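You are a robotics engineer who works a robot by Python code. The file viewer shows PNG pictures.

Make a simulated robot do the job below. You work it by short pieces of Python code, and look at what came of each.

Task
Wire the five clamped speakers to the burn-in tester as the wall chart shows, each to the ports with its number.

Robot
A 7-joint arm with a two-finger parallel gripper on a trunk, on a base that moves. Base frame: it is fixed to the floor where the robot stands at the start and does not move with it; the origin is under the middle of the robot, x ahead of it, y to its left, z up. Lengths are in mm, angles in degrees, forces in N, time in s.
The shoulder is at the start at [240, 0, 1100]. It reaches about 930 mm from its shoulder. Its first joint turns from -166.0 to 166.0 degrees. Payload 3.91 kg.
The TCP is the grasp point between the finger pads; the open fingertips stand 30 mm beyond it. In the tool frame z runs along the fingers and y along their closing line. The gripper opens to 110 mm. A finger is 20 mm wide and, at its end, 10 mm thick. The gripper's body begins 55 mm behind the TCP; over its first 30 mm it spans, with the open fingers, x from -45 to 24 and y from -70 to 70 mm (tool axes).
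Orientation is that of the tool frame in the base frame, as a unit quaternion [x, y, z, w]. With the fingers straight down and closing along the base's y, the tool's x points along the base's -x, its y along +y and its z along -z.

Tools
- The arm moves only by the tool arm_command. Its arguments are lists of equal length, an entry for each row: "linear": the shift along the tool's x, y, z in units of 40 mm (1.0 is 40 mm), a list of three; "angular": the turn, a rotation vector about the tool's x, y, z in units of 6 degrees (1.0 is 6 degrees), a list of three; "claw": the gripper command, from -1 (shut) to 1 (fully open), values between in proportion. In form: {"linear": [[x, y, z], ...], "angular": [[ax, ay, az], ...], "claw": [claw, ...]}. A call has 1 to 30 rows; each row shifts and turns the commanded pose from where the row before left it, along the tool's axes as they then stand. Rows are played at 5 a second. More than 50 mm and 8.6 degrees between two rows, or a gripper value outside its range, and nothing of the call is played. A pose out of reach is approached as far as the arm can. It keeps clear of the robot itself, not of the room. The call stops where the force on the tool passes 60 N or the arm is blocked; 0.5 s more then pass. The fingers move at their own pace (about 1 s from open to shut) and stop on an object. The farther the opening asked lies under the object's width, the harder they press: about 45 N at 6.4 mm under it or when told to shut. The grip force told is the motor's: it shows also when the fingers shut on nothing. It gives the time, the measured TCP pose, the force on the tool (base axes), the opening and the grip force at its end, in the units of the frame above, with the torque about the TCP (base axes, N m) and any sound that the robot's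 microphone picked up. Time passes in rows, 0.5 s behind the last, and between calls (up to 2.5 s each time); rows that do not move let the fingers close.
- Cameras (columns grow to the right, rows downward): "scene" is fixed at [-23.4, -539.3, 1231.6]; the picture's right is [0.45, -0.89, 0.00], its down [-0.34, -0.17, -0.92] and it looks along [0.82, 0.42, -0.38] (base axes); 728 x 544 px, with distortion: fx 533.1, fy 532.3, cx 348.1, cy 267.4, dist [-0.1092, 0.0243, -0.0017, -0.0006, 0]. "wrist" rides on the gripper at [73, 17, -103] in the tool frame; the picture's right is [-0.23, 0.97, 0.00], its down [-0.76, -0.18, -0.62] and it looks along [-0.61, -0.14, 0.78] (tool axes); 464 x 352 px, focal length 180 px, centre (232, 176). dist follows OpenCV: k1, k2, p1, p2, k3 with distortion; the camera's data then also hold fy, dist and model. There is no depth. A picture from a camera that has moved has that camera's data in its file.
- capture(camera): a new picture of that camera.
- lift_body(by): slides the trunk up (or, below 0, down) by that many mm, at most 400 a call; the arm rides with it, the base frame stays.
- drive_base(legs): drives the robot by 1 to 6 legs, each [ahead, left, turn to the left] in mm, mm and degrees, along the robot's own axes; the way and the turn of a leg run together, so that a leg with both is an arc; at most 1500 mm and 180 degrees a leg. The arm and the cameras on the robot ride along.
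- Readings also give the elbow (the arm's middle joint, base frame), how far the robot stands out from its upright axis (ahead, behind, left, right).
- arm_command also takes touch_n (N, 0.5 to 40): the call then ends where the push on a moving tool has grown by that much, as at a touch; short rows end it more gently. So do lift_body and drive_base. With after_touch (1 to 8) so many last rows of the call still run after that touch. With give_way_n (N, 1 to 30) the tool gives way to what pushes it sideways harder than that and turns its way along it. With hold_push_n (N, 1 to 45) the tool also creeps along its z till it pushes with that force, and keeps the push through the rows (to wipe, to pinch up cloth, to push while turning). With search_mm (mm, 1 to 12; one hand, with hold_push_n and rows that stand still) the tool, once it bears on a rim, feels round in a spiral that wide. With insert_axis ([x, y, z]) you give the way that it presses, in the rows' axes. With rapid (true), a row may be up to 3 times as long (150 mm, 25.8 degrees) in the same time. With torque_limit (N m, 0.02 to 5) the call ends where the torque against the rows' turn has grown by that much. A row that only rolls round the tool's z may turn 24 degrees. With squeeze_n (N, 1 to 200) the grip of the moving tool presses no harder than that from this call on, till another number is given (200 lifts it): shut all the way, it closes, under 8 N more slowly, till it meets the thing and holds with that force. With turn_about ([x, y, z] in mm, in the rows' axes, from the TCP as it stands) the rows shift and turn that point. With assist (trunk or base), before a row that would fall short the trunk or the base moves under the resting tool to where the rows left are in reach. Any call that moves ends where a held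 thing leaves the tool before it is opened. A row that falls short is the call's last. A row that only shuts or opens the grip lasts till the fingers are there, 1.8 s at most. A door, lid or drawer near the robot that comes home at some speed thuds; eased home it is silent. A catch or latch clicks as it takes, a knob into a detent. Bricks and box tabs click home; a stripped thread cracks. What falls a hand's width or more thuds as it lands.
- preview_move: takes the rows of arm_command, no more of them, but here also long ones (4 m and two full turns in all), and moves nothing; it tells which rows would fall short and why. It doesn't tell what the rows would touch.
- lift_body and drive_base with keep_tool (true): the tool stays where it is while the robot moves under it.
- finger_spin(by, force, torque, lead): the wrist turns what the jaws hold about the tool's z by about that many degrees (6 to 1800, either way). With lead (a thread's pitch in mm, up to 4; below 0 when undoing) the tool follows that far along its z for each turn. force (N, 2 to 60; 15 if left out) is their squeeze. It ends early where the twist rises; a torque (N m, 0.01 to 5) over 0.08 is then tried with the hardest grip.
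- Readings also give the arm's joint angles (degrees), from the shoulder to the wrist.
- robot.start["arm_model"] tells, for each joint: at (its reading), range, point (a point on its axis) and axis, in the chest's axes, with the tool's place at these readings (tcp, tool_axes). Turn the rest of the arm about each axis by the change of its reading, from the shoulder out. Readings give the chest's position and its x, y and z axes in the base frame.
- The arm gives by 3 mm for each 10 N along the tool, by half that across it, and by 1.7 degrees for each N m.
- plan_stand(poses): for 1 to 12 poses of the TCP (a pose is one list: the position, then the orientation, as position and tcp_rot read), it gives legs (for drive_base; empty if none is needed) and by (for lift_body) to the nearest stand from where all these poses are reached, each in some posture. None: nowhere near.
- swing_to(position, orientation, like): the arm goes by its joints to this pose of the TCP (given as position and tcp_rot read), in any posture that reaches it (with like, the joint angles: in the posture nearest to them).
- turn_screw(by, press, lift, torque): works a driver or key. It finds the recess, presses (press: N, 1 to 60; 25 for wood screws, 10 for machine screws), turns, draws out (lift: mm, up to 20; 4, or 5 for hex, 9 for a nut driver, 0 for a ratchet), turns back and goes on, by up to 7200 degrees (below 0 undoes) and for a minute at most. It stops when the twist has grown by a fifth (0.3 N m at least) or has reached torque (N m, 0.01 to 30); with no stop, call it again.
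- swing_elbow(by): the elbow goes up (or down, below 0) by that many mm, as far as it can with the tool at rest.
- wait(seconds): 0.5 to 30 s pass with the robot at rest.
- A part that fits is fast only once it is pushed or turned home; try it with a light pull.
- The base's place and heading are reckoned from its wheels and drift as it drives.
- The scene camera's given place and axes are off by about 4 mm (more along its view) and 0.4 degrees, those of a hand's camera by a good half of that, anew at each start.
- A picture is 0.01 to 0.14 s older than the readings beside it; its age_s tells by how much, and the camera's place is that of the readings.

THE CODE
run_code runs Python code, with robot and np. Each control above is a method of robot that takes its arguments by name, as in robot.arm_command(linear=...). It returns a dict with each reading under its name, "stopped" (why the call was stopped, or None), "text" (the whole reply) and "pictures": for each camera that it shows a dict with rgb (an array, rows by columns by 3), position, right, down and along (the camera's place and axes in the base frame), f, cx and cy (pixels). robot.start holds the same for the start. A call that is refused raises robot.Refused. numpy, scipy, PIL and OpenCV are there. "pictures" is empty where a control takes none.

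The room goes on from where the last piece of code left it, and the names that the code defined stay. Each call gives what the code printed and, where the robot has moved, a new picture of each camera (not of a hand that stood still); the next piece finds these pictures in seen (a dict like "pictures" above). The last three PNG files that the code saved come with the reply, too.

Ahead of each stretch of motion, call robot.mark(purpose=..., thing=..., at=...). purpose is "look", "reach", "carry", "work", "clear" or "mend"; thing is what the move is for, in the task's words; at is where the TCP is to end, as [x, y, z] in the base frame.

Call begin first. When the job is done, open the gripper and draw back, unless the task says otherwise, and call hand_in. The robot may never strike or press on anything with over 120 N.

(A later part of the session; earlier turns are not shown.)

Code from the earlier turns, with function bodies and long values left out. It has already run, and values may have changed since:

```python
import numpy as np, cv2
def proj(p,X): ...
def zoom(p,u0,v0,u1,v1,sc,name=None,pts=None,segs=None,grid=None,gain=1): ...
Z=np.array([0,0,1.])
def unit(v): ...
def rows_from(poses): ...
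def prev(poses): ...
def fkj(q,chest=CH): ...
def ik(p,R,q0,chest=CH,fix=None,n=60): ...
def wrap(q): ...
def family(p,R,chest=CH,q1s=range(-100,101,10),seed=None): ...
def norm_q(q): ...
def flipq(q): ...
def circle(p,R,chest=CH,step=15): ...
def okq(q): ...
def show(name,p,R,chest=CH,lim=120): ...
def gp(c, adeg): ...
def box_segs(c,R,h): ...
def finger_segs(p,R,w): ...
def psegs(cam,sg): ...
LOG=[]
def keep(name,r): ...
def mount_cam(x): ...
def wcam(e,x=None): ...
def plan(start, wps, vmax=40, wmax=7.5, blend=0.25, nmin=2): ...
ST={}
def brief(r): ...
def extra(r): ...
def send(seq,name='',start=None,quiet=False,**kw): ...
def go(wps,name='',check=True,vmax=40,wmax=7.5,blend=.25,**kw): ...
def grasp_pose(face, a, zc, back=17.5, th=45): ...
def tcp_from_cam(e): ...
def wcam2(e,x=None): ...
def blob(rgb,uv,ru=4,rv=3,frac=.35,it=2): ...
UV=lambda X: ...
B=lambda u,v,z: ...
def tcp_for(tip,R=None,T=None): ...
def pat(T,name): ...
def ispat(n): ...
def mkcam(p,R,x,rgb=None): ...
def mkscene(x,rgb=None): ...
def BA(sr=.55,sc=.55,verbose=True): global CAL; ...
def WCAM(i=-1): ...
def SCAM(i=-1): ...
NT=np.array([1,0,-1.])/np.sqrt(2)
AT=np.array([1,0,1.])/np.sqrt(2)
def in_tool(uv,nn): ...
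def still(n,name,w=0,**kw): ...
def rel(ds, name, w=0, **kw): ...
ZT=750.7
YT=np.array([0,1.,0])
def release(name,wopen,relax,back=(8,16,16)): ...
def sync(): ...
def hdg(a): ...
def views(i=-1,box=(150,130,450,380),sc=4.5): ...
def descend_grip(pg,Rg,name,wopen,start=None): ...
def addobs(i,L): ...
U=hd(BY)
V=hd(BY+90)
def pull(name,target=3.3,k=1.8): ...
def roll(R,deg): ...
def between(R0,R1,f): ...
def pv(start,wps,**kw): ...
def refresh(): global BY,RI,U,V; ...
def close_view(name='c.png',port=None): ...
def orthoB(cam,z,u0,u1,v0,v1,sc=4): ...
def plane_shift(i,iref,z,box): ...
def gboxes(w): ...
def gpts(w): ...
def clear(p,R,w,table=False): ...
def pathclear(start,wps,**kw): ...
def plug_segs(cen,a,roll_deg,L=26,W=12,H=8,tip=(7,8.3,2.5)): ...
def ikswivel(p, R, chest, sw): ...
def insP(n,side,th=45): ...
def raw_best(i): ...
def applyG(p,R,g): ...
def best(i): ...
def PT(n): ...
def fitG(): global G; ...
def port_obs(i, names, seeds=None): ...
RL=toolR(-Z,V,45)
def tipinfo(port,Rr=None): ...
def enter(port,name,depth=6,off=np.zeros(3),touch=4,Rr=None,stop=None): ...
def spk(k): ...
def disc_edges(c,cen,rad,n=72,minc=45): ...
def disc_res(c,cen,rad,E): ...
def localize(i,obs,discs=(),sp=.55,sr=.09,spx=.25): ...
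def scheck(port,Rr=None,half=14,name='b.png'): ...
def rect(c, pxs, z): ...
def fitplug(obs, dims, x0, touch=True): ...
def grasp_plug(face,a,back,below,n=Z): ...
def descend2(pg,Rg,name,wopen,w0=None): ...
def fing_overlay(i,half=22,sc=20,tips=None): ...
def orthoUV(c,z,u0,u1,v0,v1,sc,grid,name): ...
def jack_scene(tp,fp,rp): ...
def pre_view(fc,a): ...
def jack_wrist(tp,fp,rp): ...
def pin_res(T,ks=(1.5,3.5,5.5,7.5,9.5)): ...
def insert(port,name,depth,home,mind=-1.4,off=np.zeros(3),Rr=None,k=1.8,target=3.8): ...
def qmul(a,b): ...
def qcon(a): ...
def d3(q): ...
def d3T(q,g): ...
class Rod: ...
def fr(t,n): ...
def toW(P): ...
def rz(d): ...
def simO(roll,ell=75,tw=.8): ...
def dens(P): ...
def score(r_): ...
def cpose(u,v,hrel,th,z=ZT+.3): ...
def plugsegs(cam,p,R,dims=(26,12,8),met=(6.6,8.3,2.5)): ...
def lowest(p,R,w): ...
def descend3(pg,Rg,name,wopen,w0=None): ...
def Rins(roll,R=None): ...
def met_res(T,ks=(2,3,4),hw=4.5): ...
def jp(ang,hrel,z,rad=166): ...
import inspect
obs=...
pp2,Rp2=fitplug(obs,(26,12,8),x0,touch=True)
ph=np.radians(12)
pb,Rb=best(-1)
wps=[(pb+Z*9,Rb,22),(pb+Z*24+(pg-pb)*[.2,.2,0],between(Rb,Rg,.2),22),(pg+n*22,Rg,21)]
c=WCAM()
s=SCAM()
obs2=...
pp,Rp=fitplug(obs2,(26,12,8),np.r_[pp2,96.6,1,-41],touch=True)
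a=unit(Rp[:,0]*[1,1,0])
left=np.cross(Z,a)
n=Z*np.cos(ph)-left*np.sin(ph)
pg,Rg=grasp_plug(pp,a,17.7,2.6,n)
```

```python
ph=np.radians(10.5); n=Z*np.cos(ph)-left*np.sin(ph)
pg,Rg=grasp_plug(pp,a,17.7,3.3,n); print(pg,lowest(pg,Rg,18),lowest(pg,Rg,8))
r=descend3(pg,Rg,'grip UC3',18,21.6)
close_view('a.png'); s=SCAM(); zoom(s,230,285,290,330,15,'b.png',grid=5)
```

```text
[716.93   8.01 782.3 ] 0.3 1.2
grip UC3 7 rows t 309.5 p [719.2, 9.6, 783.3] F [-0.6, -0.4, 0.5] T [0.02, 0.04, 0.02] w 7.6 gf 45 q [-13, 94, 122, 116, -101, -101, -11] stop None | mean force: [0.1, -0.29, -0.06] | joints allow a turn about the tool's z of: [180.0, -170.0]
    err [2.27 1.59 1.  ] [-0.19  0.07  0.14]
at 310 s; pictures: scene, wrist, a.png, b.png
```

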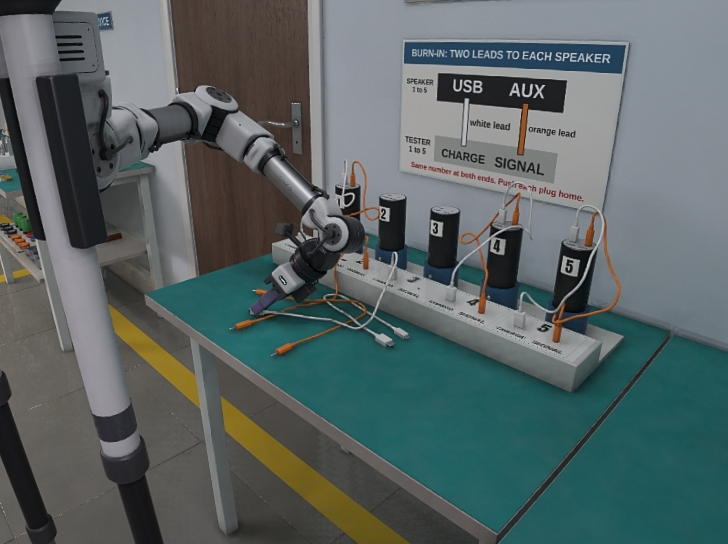

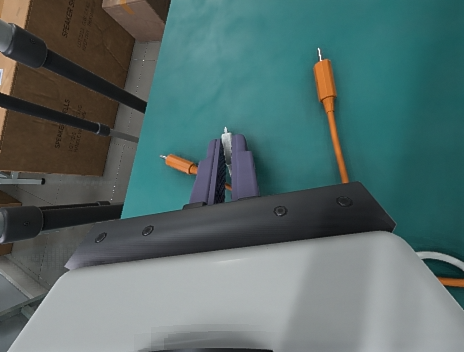

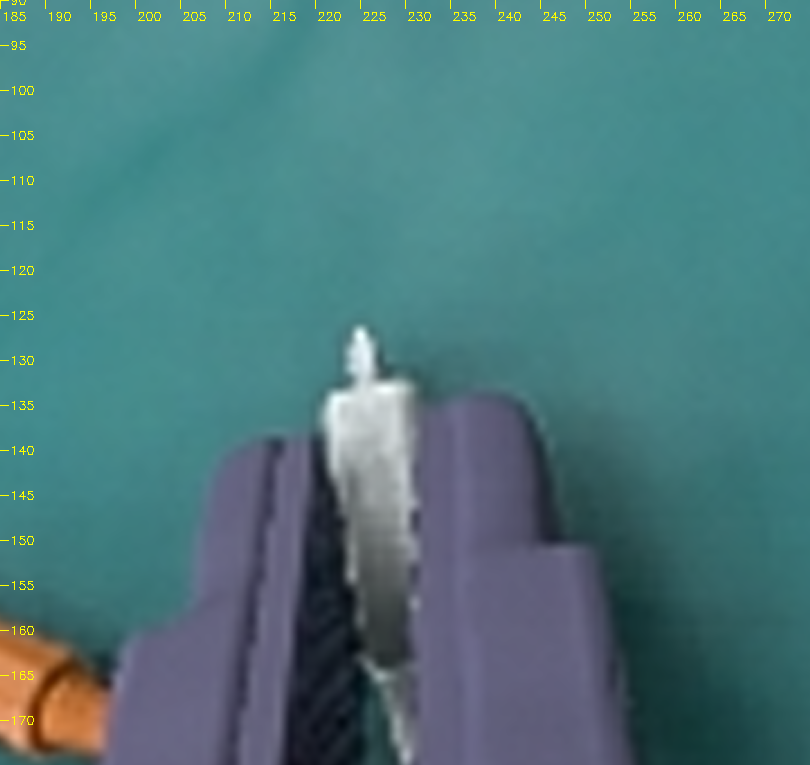

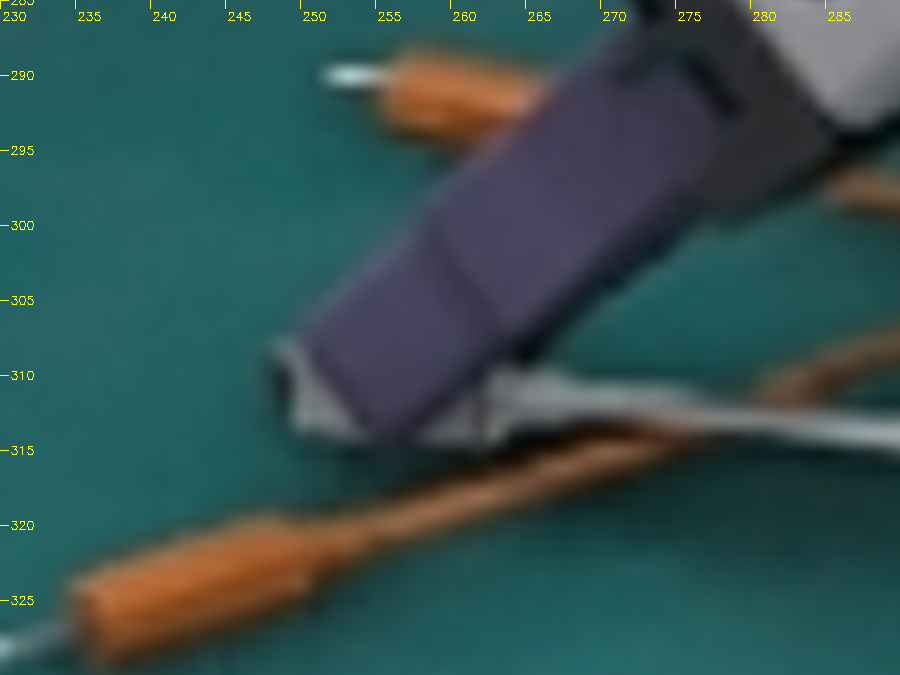

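```python
c=WCAM(); pb,Rb=best(-1)
n_axis=-28.28+3.3
TIP=in_tool((224.9,126.3),n_axis+4.1)-4.1*NT; print(TIP,TIP@AT,TIP@NT)
for q in ((221.0,133.2),(230.7,132.3),(224.6,163.5)):
    X=in_tool(q,n_axis+6); print(X@AT,X[1])
Rp_=Rb@np.c_[AT,NT,np.cross(AT,NT)]; pf=pb+Rb@(TIP-6.6*AT)
zoom(c,205,118,250,175,16,'a.png',grid=5,segs=plugsegs(c,pf,Rp_))
zoom(s,240,298,280,325,24,'b.png',grid=2,segs=plugsegs(s,pf,Rp_))
zoom(s,240,298,280,325,24,'c.png',grid=2,gain=1.5)
```

```text
[10.2   0.04 45.53] 39.411508917681445 -24.979999999999972
33.43876419460234 -3.9380214687733073
32.39954518847952 4.295786491463032
7.336856273439347 -5.022055186325542
at 310 s; pictures: a.png, b.png, c.png
```

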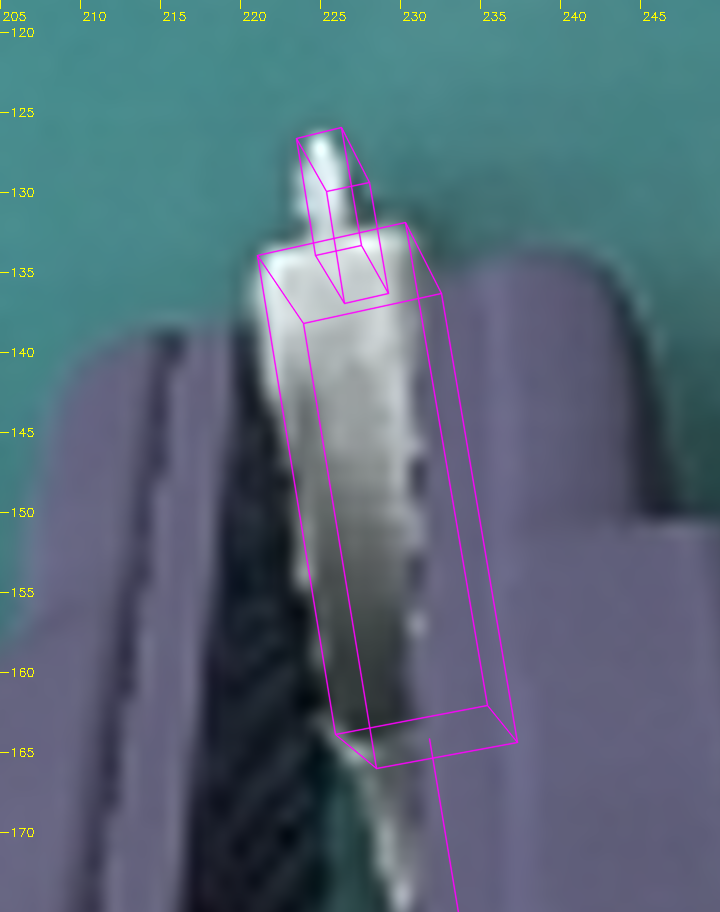

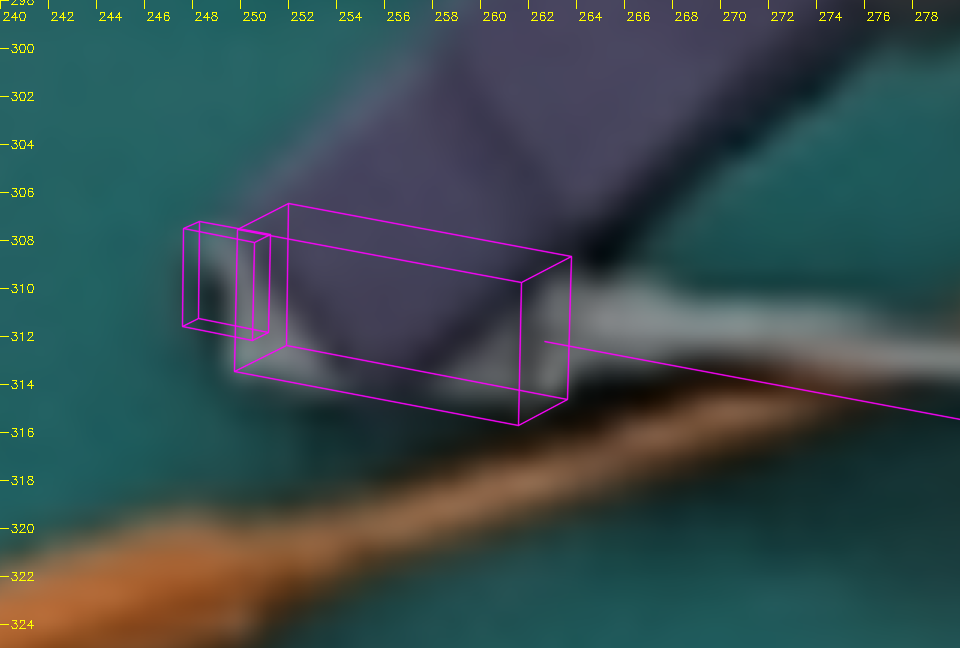

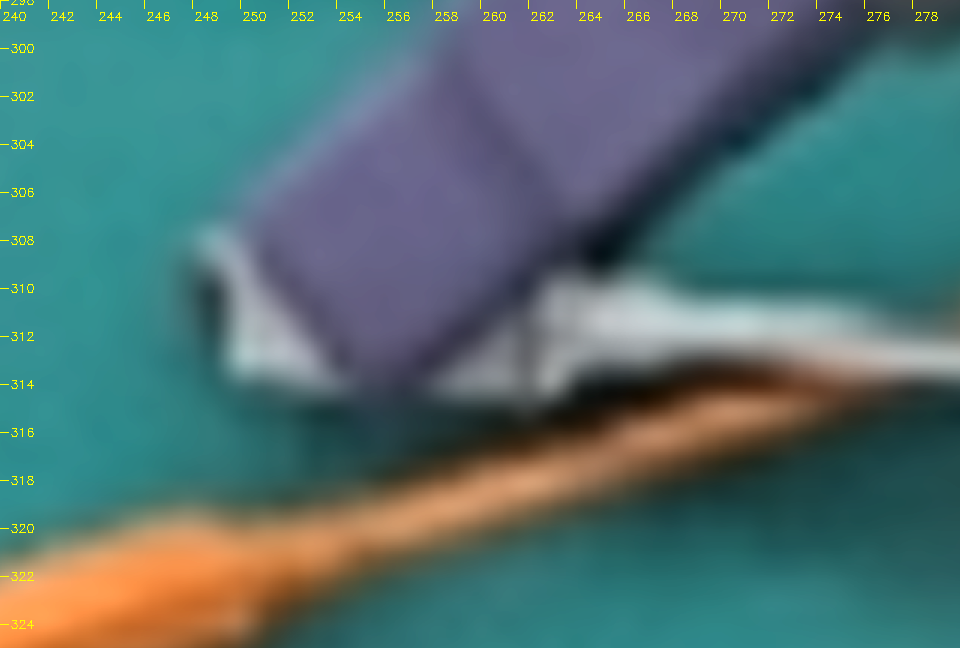

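```python
AT0,NT0=AT.copy(),NT.copy()
n_tip=-26.4
TIP=in_tool((224.9,126.3),n_tip+4.1)-4.1*NT; print(TIP,TIP@AT,TIP@NT)
def pitched(deg):
    e=np.radians(deg); return AT0*np.cos(e)-NT0*np.sin(e), NT0*np.cos(e)+AT0*np.sin(e)
def Rfor(R,deg):
    A_,N_=pitched(deg); return R@np.c_[AT0,YT,NT0]@np.c_[A_,YT,N_].T
R3=Rfor(RL,6); print(R3@pitched(6)[0])
port=PT('UC3'); sync(); pb,Rb=best(-1); t0=pb+Rb@TIP; print(UV(t0))
wps=[(tcp_for(t0+Z*25+U*4-V*4,Rb),Rb,0)]
for (u,v,z),f in (((735,222,862),.25),((850,165,945),.62),((965,110,968),.93)):
    R=between(Rb,R3,f); wps.append((tcp_for(B(u,v,z),R),R,0))
wps.append((tcp_for(port+Z*13,R3),R3,0))
print(pathclear((pb,Rb,0),wps)); print(pv((pb,Rb,0),wps))
for p_,R_,w_ in wps: print(UV(p_),clear(p_,R_,8))
print(clear(tcp_for(port-Z*6.6,R3),R3,8))
```

```text
[ 9.62 -0.15 46.95] 40.002929450545786 -26.400000000000006
[ 0. -0. -1.]
[655.8  270.84 756.74]
(16, 15, (25.7, 'spk3', np.str_('tipL')))
(16, 'every row is in reach')
[680.81 232.51 807.76] (82.5, 'tester', np.str_('body'))
[750.76 198.08 900.43] (110.1, 'SG2', np.str_('body'))
[857.32 162.88 992.32] (124.5, 'SG2', np.str_('tipR'))
[ 966.25  127.83 1012.47] (61.1, 'spk3', np.str_('tipR'))
[1017.3   112.95  980.34] (25.7, 'spk3', np.str_('tipL'))
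(6.1, 'spk3', np.str_('tipL'))
at 310 s; pictures: scene, wrist
```

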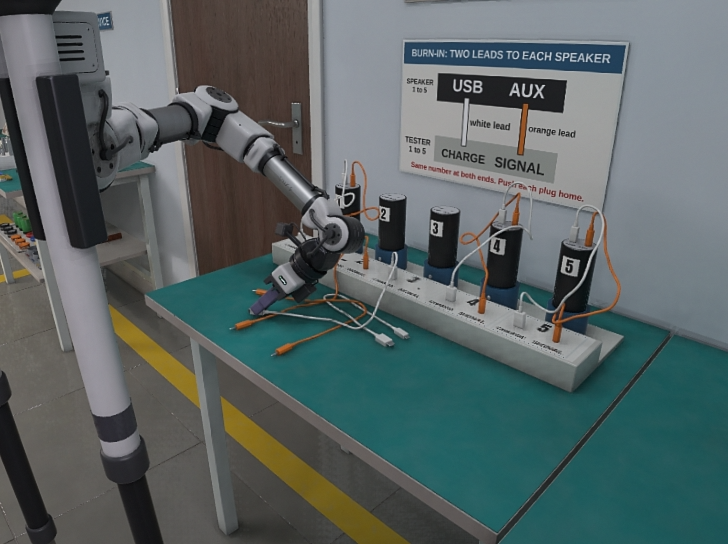

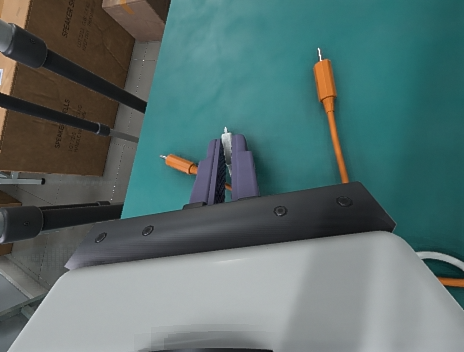

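```python
robot.mark(purpose='carry',thing='white lead 3, small plug to speaker 3 USB',at=tcp_for(port-Z*6.6,R3).round().tolist())
r=go(wps,'carry UC3')
tipinfo(port,R3); close_view('a.png',port); scheck(port,R3,half=20)
```

```text
carry UC3 16 rows t 313.1 p [1003.9, -214.1, 978.8] F [-0.7, 0.8, -0.7] T [0.03, -0.02, -0.01] w 7.6 gf 45 q [-13, 85, 76, 67, -112, -78, 56] stop None | joints allow a turn about the tool's z of: [110.0, -250.0]
    err [ 4.08  5.02 -1.54] [0.   0.02 0.22]
   tip-port [ 1.15  0.17 12.09] rot [-0.08  0.07  0.01]
   scene tip [441.36 201.88] port [440.72 207.74] per U,V,Z [[0.29, -0.09], [-0.4, -0.1], [0.03, -0.48]]
at 313 s; pictures: scene, wrist, a.png, b.png
```

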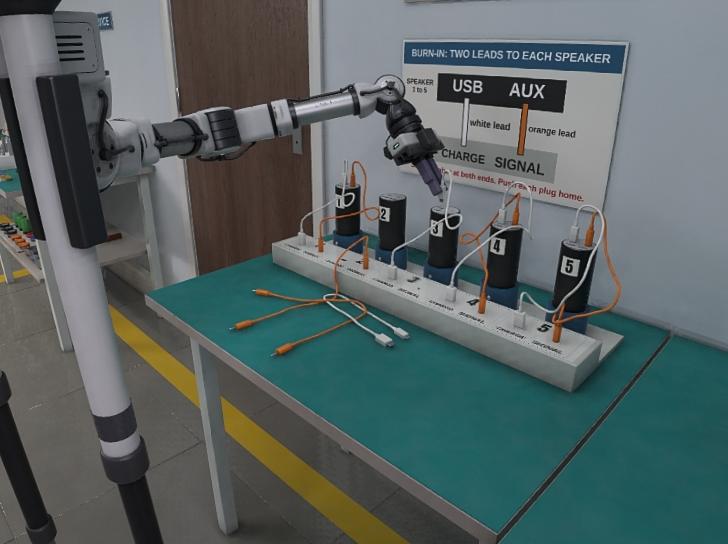

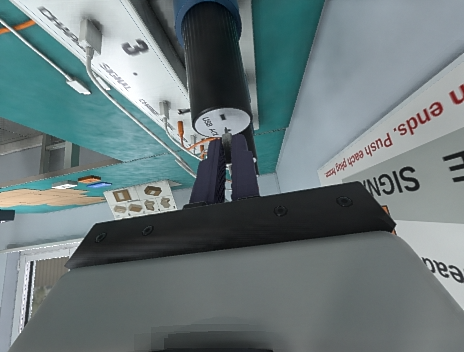

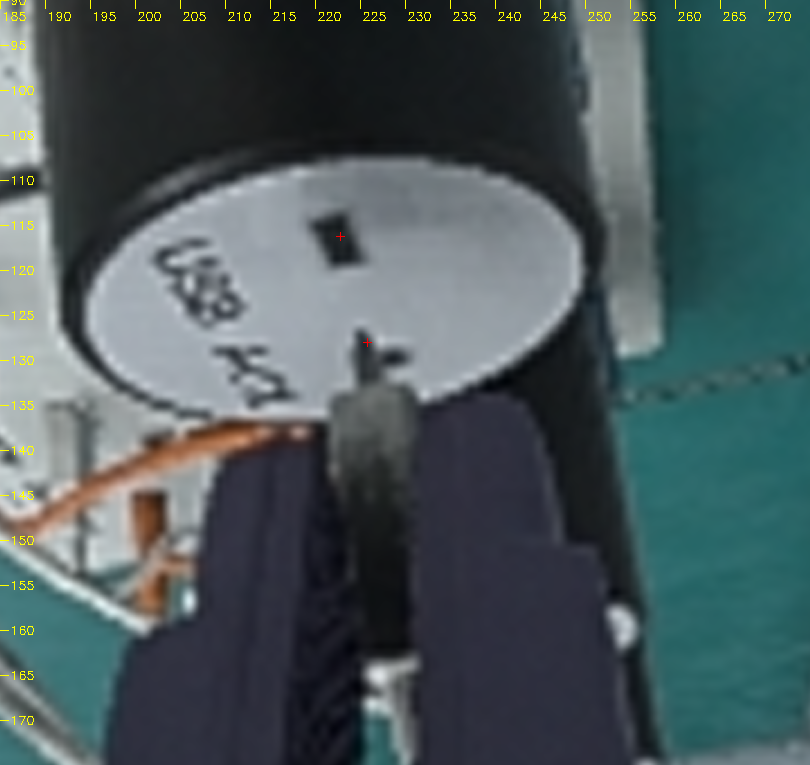

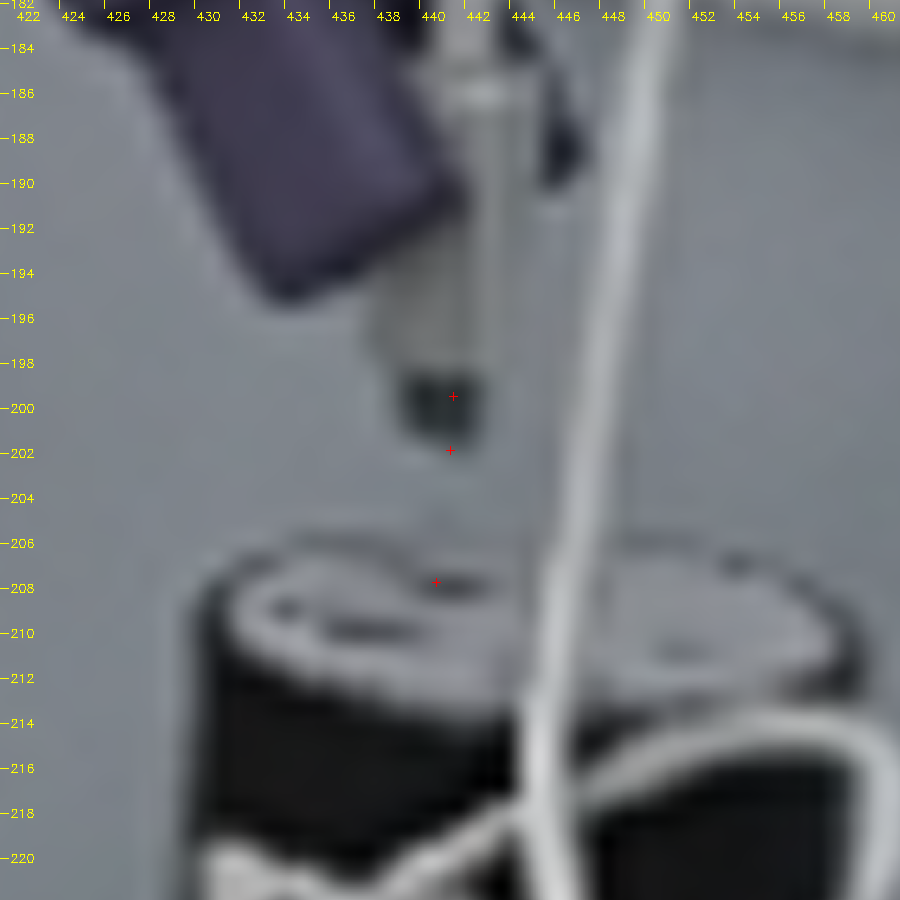

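```python
obs=port_obs(-1,['UC3']); print(obs)
localize(-1,obs,discs=(3,))
tipinfo(port,R3)
print(met_res(TIP,ks=(2,3,4)))
pb,Rb=best(-1); s=SCAM(); c=WCAM()
A_,N_=pitched(6); Rp_=Rb@np.c_[A_,N_,np.cross(A_,N_)]; pf=pb+Rb@(TIP-6.6*A_)
zoom(s,426,168,458,214,20,'a.png',grid=2,segs=plugsegs(s,pf,Rp_),pts=proj(s,np.array([port,port+V*4.3,port-V*4.3,PT('AX3')])),gain=1.5)
zoom(s,426,168,458,214,20,'b.png',grid=2,gain=1.5)
zoom(c,205,108,250,175,14,'c.png',grid=5,segs=plugsegs(c,pf,Rp_),pts=proj(c,np.array([port])),gain=1.5)
```

```text
[('UC3', array([222.52, 116.62]))]
   loc [ 0.37  0.28 -0.04] [ 0.01 -0.01  0.01] UC3(-0.1,-0.1) {3: 56} cost 3.4
   tip-port [ 1.53  0.47 12.04] rot [-0.07  0.07  0.02]
[[-0.42, -0.53, -0.65], [69.64, 76.83, 85.01]]
at 313 s; pictures: a.png, b.png, c.png
```

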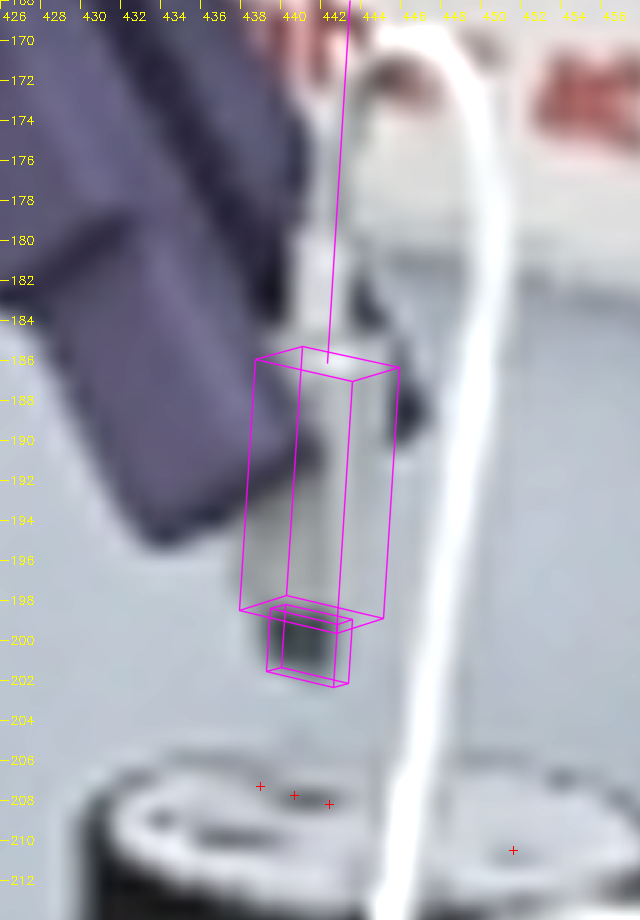

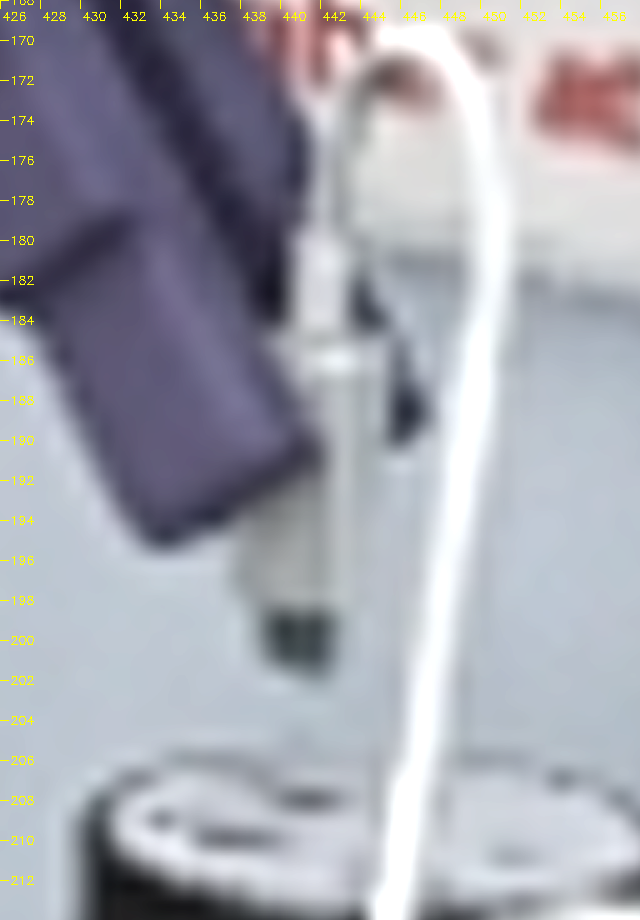

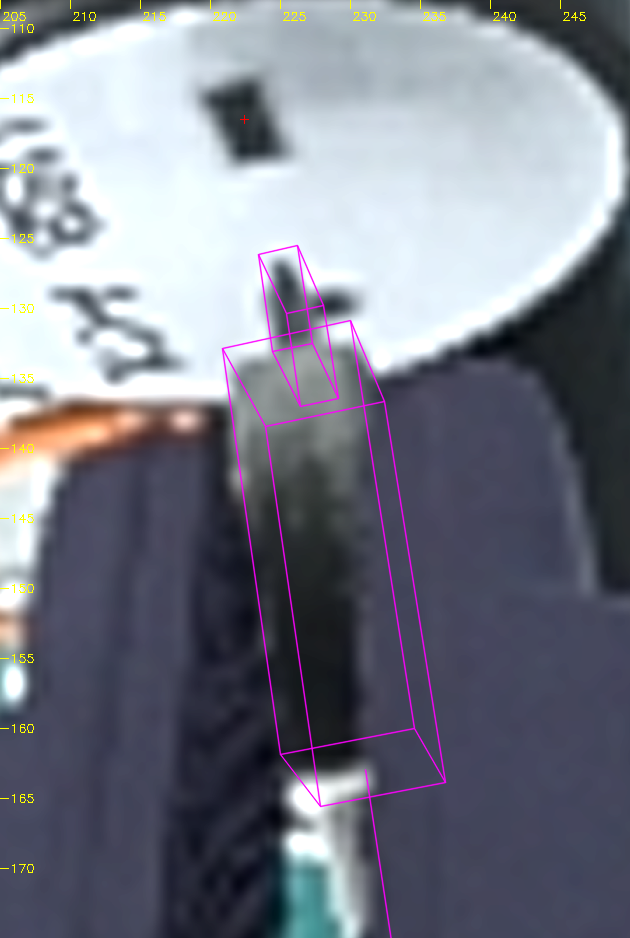

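```python
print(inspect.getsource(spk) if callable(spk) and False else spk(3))
cen=(PT('UC3')+PT('AX3'))/2
an=np.linspace(0,2*np.pi,49)
ringp=lambda r_: proj(s,cen+np.outer(np.cos(an),U)*r_+np.outer(np.sin(an),V)*r_)
rp=ringp(27); sg=[(rp[i],rp[i+1]) for i in range(48)]
w=7.6
def fseg(cam,p,R,w):
    out=[]
    for sgn in(-1,1):
        for yy in (w/2,w/2+10):
            P=np.array([[10,sgn*yy,10],[10,sgn*yy,30],[-10,sgn*yy,30],[-10,sgn*yy,10]])@R.T+p; q=proj(cam,P); out+=[(q[i],q[i+1]) for i in range(3)]
    return out
zoom(s,424,176,464,216,22,'a.png',grid=2,segs=sg+fseg(s,pb,Rb,w),gain=1.4)
```

```text
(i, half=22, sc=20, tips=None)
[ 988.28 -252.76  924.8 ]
at 313 s; pictures: a.png
```

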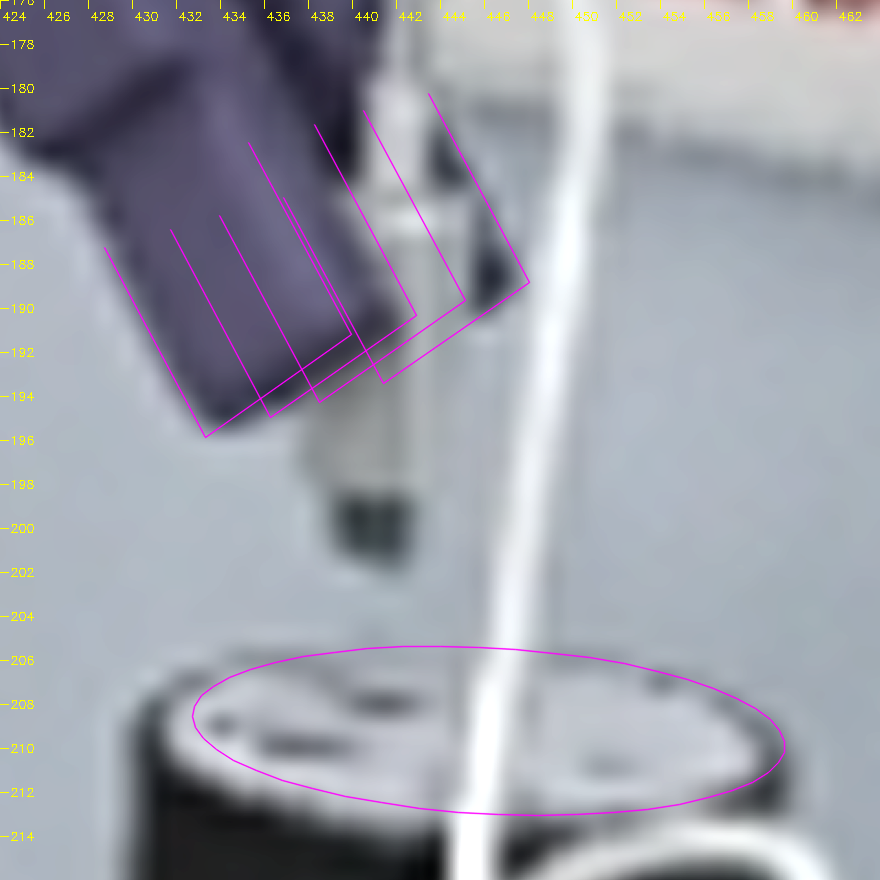

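```python
n_tip=-25.3
TIP=in_tool((224.9,126.4),n_tip+4.1)-4.1*NT0; print(TIP,TIP@AT0); print(met_res(TIP))
AT,NT=pitched(6)
tipinfo(port,R3)
robot.mark(purpose='work',thing='white lead 3, small plug into speaker 3 USB',at=tcp_for(port-Z*6.6,R3).round().tolist())
d=enter(port,'enter UC3',6,off=U*.2+V*.2,touch=5,Rr=R3)
close_view('a.png',port); scheck(port,R3,half=16)
```

```text
[10.01 -0.02 45.79] 39.457479089024446
[[-0.15, -0.27, -0.37], [75.0, 83.6, 82.68]]
   tip-port [ 1.66  1.5  12.69] rot [-0.07  0.07  0.02]
enter UC3 11 rows t 315.9 p [1000.8, -213.7, 964.7] F [-0.2, 0.1, 0.4] T [-0.03, -0.01, -0.01] w 7.6 gf 44 q [-13, 83, 76, 68, -110, -78, 56] stop stopped in row 11: the force on the tool changed by as much as was asked; the commanded pose now lies on the row's line, as far along as the tool got | joints allow a turn about the tool's z of: [110.0, -250.0] | stopped in row 11: the force on the tool changed by as much as was asked; the commanded pose now lies on the row's line, as far along as the tool got
    err [1.18 6.23 4.02] [0.   0.02 0.22]
   tip-port [-2.01  1.6  -1.32] rot [-0.05  0.13 -0.  ]
   scene tip [439.46 208.4 ] port [440.72 207.74] per U,V,Z [[0.29, -0.1], [-0.4, -0.1], [0.03, -0.47]]
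at 316 s; pictures: scene, wrist, a.png, b.png
```

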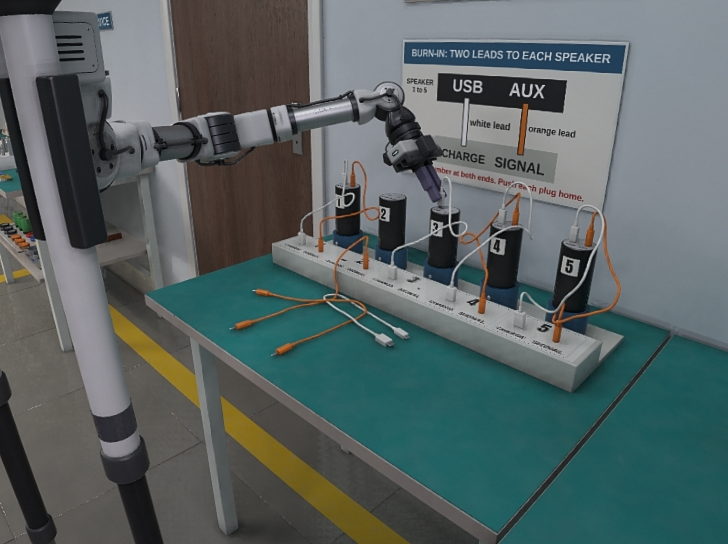

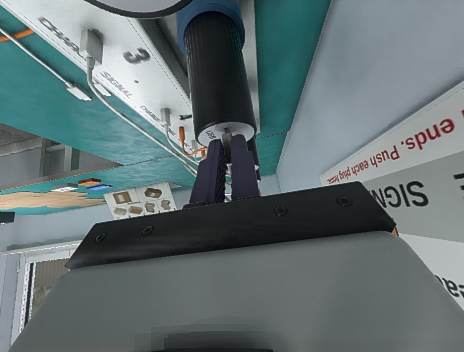

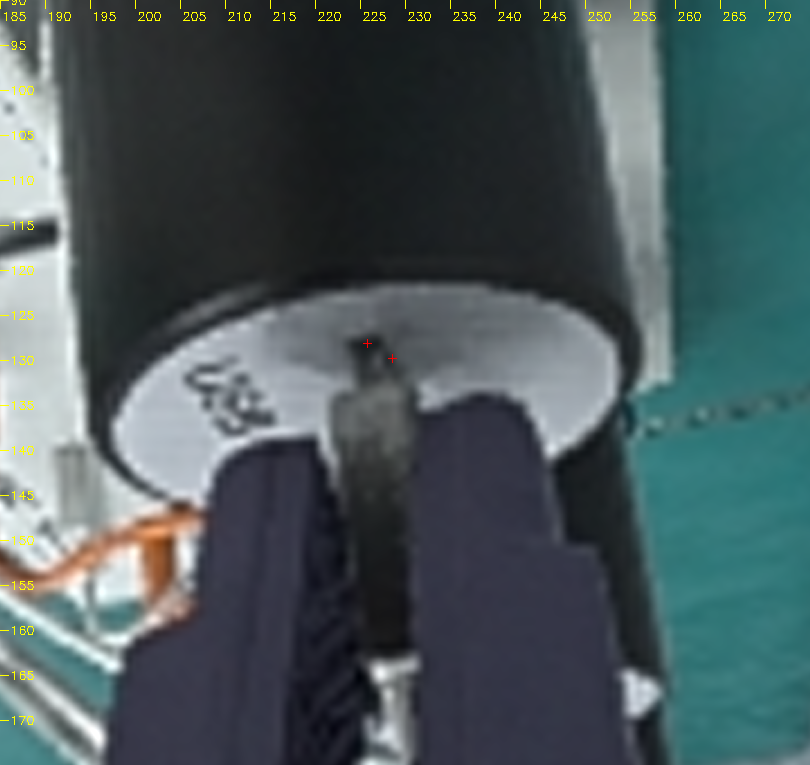

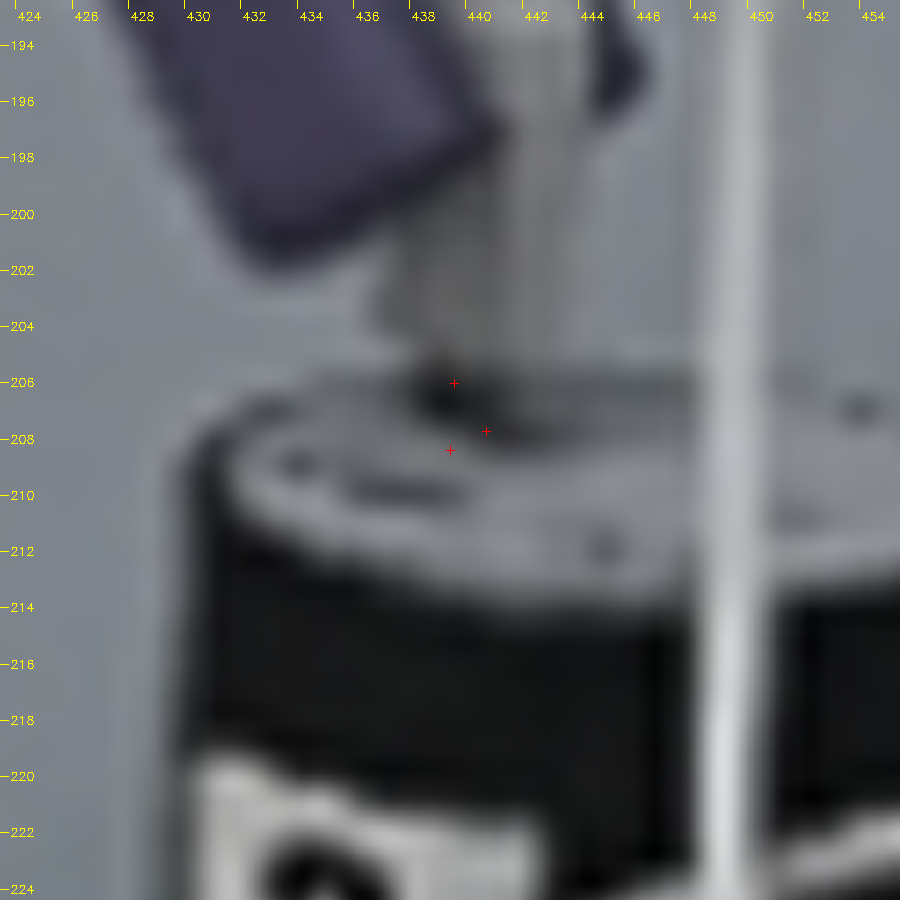

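```python
print(ST['r']['text'])
localize(-1,[],discs=(3,))
tipinfo(port,R3)
pb,Rb=best(-1); c=WCAM()
A_,N_=pitched(6); Rp_=Rb@np.c_[A_,N_,np.cross(A_,N_)]; pf=pb+Rb@(TIP-6.6*A_)
pc=proj(c,np.array([port+U*du_+V*dv_ for du_,dv_ in((1.6,4.5),(1.6,-4.5),(-1.6,-4.5),(-1.6,4.5))]))
zoom(c,212,116,242,146,30,'a.png',grid=2,gain=1.8)
zoom(c,212,116,242,146,30,'b.png',grid=2,segs=plugsegs(c,pf,Rp_)[12:24]+[(pc[i],pc[(i+1)%4]) for i in range(4)],gain=1.8)
for i in (-2,-1): print(LOG[i]['r']['position'],LOG[i]['r'].get('chest_position'), best(i)[0])
```

```text
t: 315.9
position: [1000.8, -213.7, 964.7]
tcp_rot: [0.765, 0.551, -0.271, 0.195]
contact_force: [-0.2, 0.1, 0.4]
ft_torque: [-0.03, -0.01, -0.01]
gripper_width: 7.6
gripper_force: 44.5
joint angles: [-13.0, 83.2, 76.0, 67.8, -110.5, -77.7, 56.3]
elbow: [799.6, 169.8, 1066.4]
joints allow a turn about the tool's z of: [110.0, -250.0]
trunk travel left (down, up): [-617.0, 65.0]
robot x, y, heading: [204.7, 122.8, 0.0]
stands out: [896.0, 340.0, 340.0, 367.0]
chest position: [342.9, 120.7, 1102.3]
chest axes: [[1.0, 0.0037, 0.0001], [-0.0037, 1.0, 0.0], [-0.0001, 0.0, 1.0]]
stopped in row 11: the force on the tool changed by as much as was asked; the commanded pose now lies on the row's line, as far along as the tool got
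   loc [1.92 0.08 0.67] [-0.01 -0.01  0.01]  {3: 47} cost 7.6
   tip-port [-0.08  1.67 -0.65] rot [-0.06  0.12  0.01]
[1003.9, -214.1, 978.8] None [1001.46 -219.12  979.34]
[1000.8, -213.7, 964.7] None [ 999.91 -218.41  966.  ]
at 316 s; pictures: a.png, b.png
```

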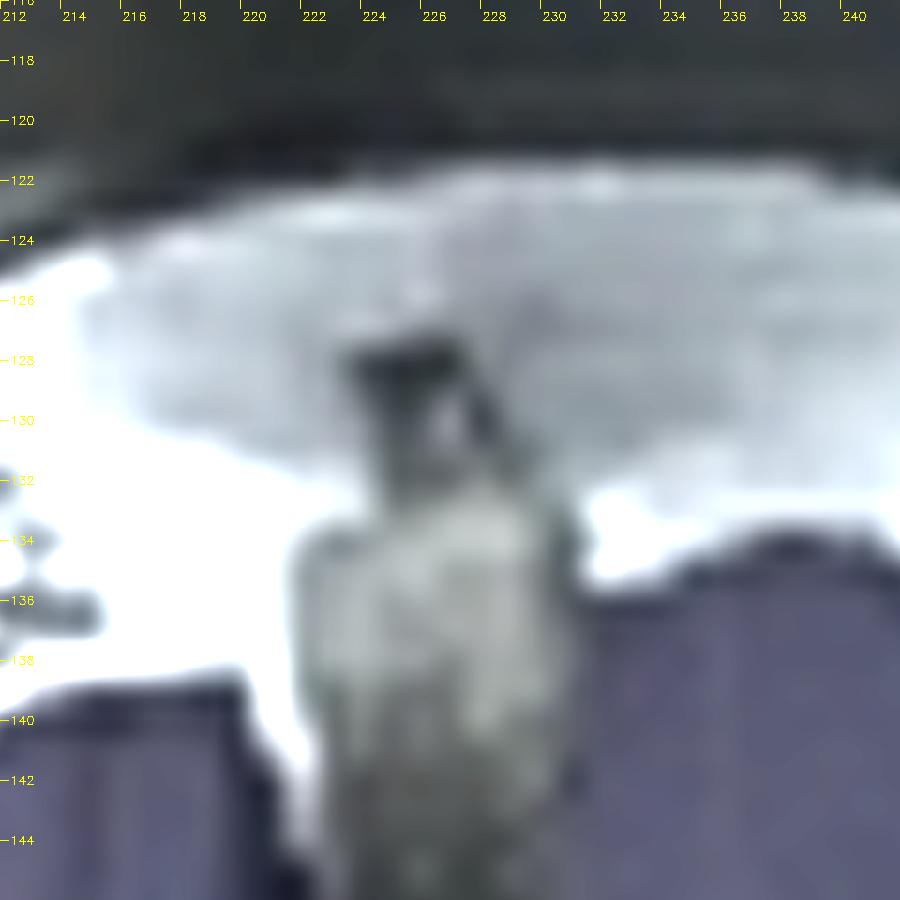

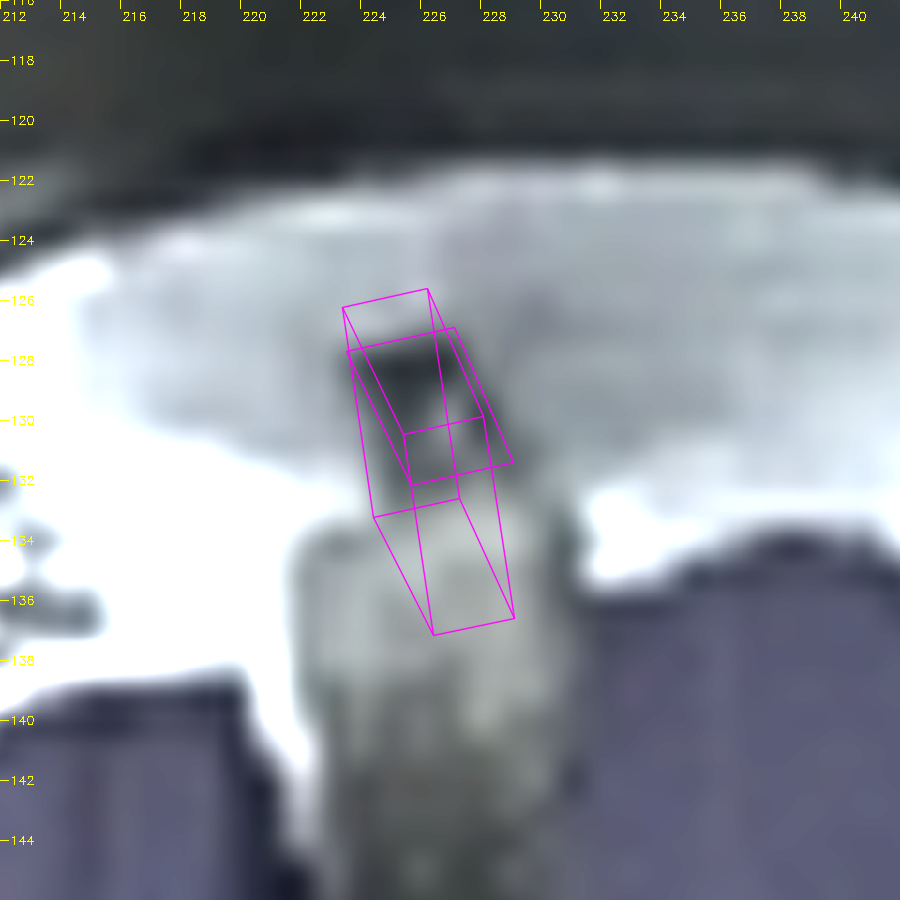

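```python
r=still(7,'push UC3',hold_push_n=18,insert_axis=AT.tolist()); d=tipinfo(port,R3)
if 'snap' in r['text']:
    r=pull('pull UC3',3.5,1.8); tipinfo(port,R3)
close_view('a.png',port); scheck(port,R3,half=16)
```

```text
push UC3 t 317.5 p [1001.3, -214.3, 960.0] F [-1.7, -0.9, 16.8] T [-0.31, 0.15, -0.04] w 7.6 gf 45 q [-13, 82, 76, 68, -110, -77, 57] stop None | mean force: [-0.74, -0.62, 11.01] | joints allow a turn about the tool's z of: [110.0, -250.0] | heard: snap
   tip-port [-1.12 -0.08 -7.3 ] rot [-1.23  0.16  0.12]
pull UC3 t 318.6 p [1002.1, -215.2, 960.6] F [1.3, -3.2, -3.9] T [-0.08, -0.01, 0.03] w 7.6 gf 45 q [-13, 82, 76, 68, -110, -78, 56] stop None | mean force: [0.09, -3.24, -2.42] | joints allow a turn about the tool's z of: [110.0, -250.0]
   tip-port [-0.55  0.21 -5.92] rot [0.04 0.13 0.04]
   scene tip [440.3  210.57] port [440.72 207.74] per U,V,Z [[0.29, -0.1], [-0.4, -0.1], [0.03, -0.47]]
at 319 s; pictures: scene, wrist, a.png, b.png
```

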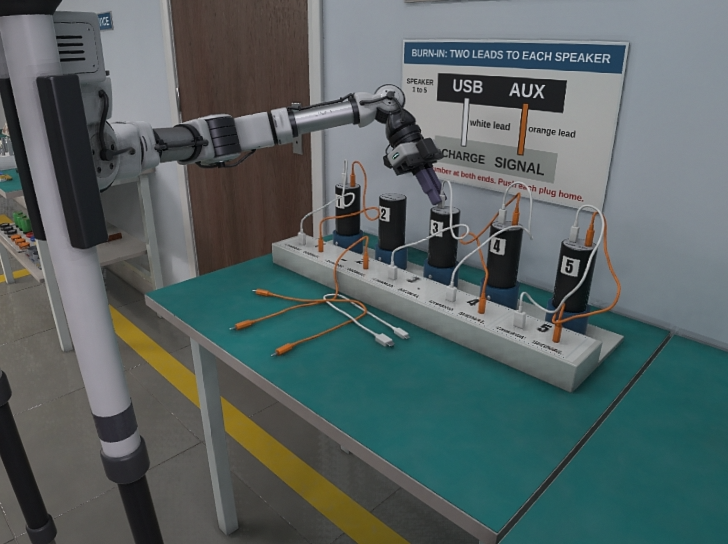

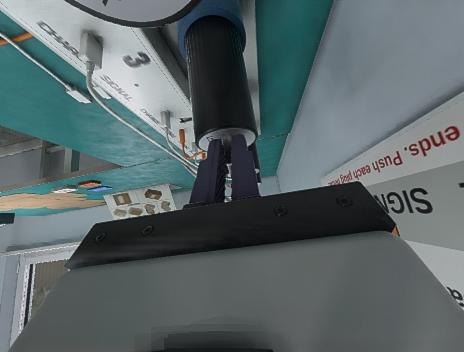

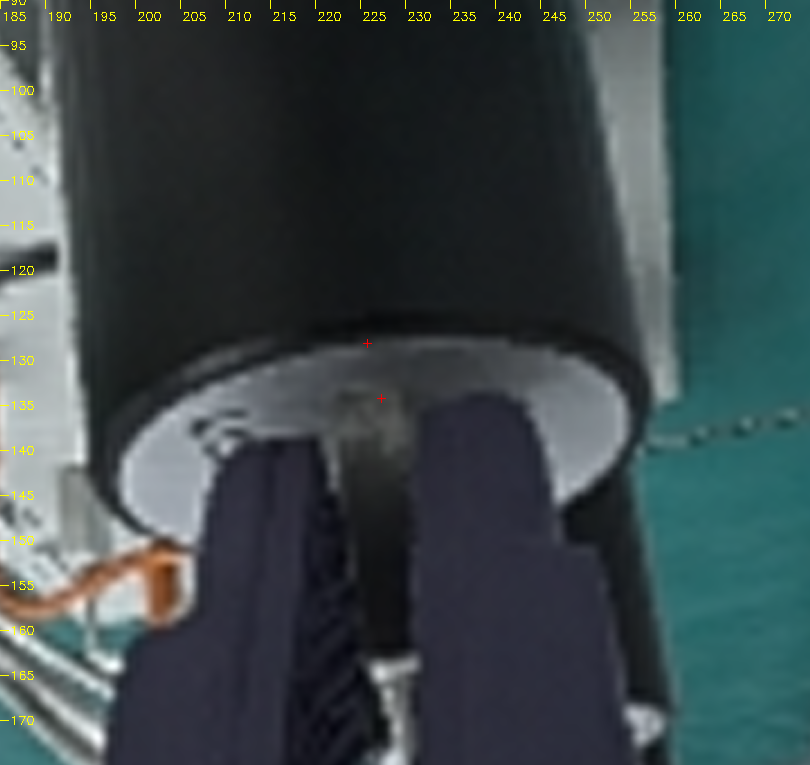

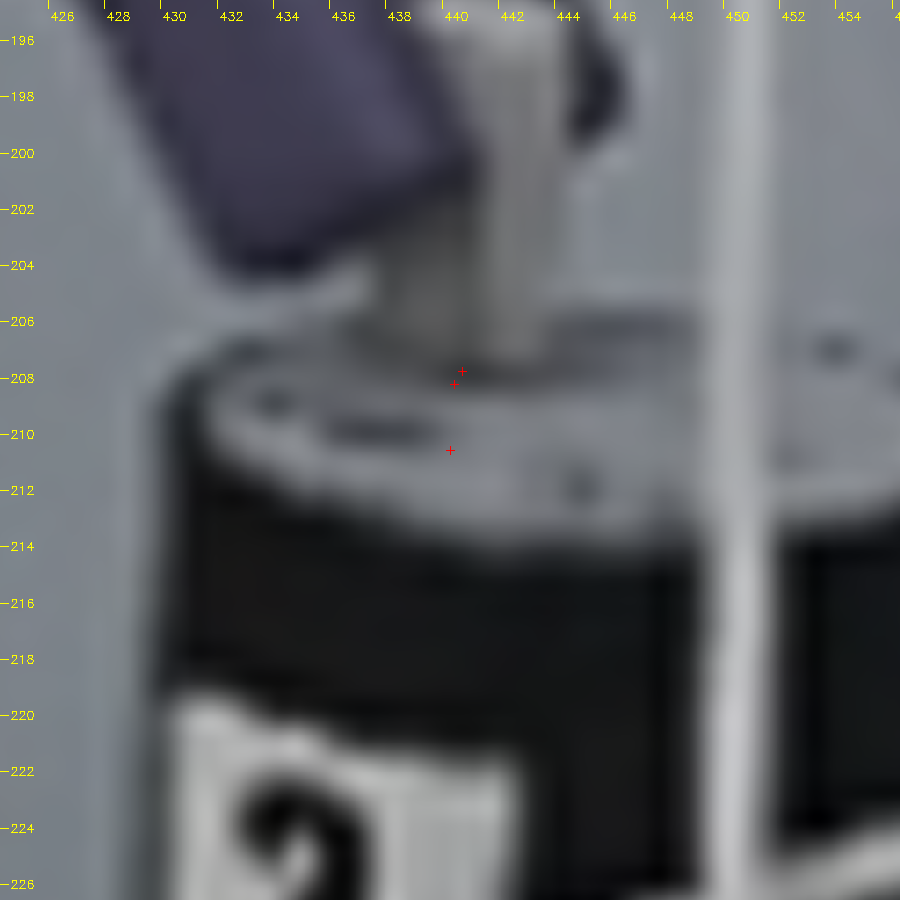

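```python
s=SCAM()
zoom(s,220,225,430,365,6.5,'a.png',grid=10,gain=1.2)
orthoUV(s,ZT+3,560,900,-40,380,2.6,50,'b.png')
zoom(s,244,280,284,305,24,'c.png',grid=2)
```

```text
at 319 s; pictures: a.png, b.png, c.png
```

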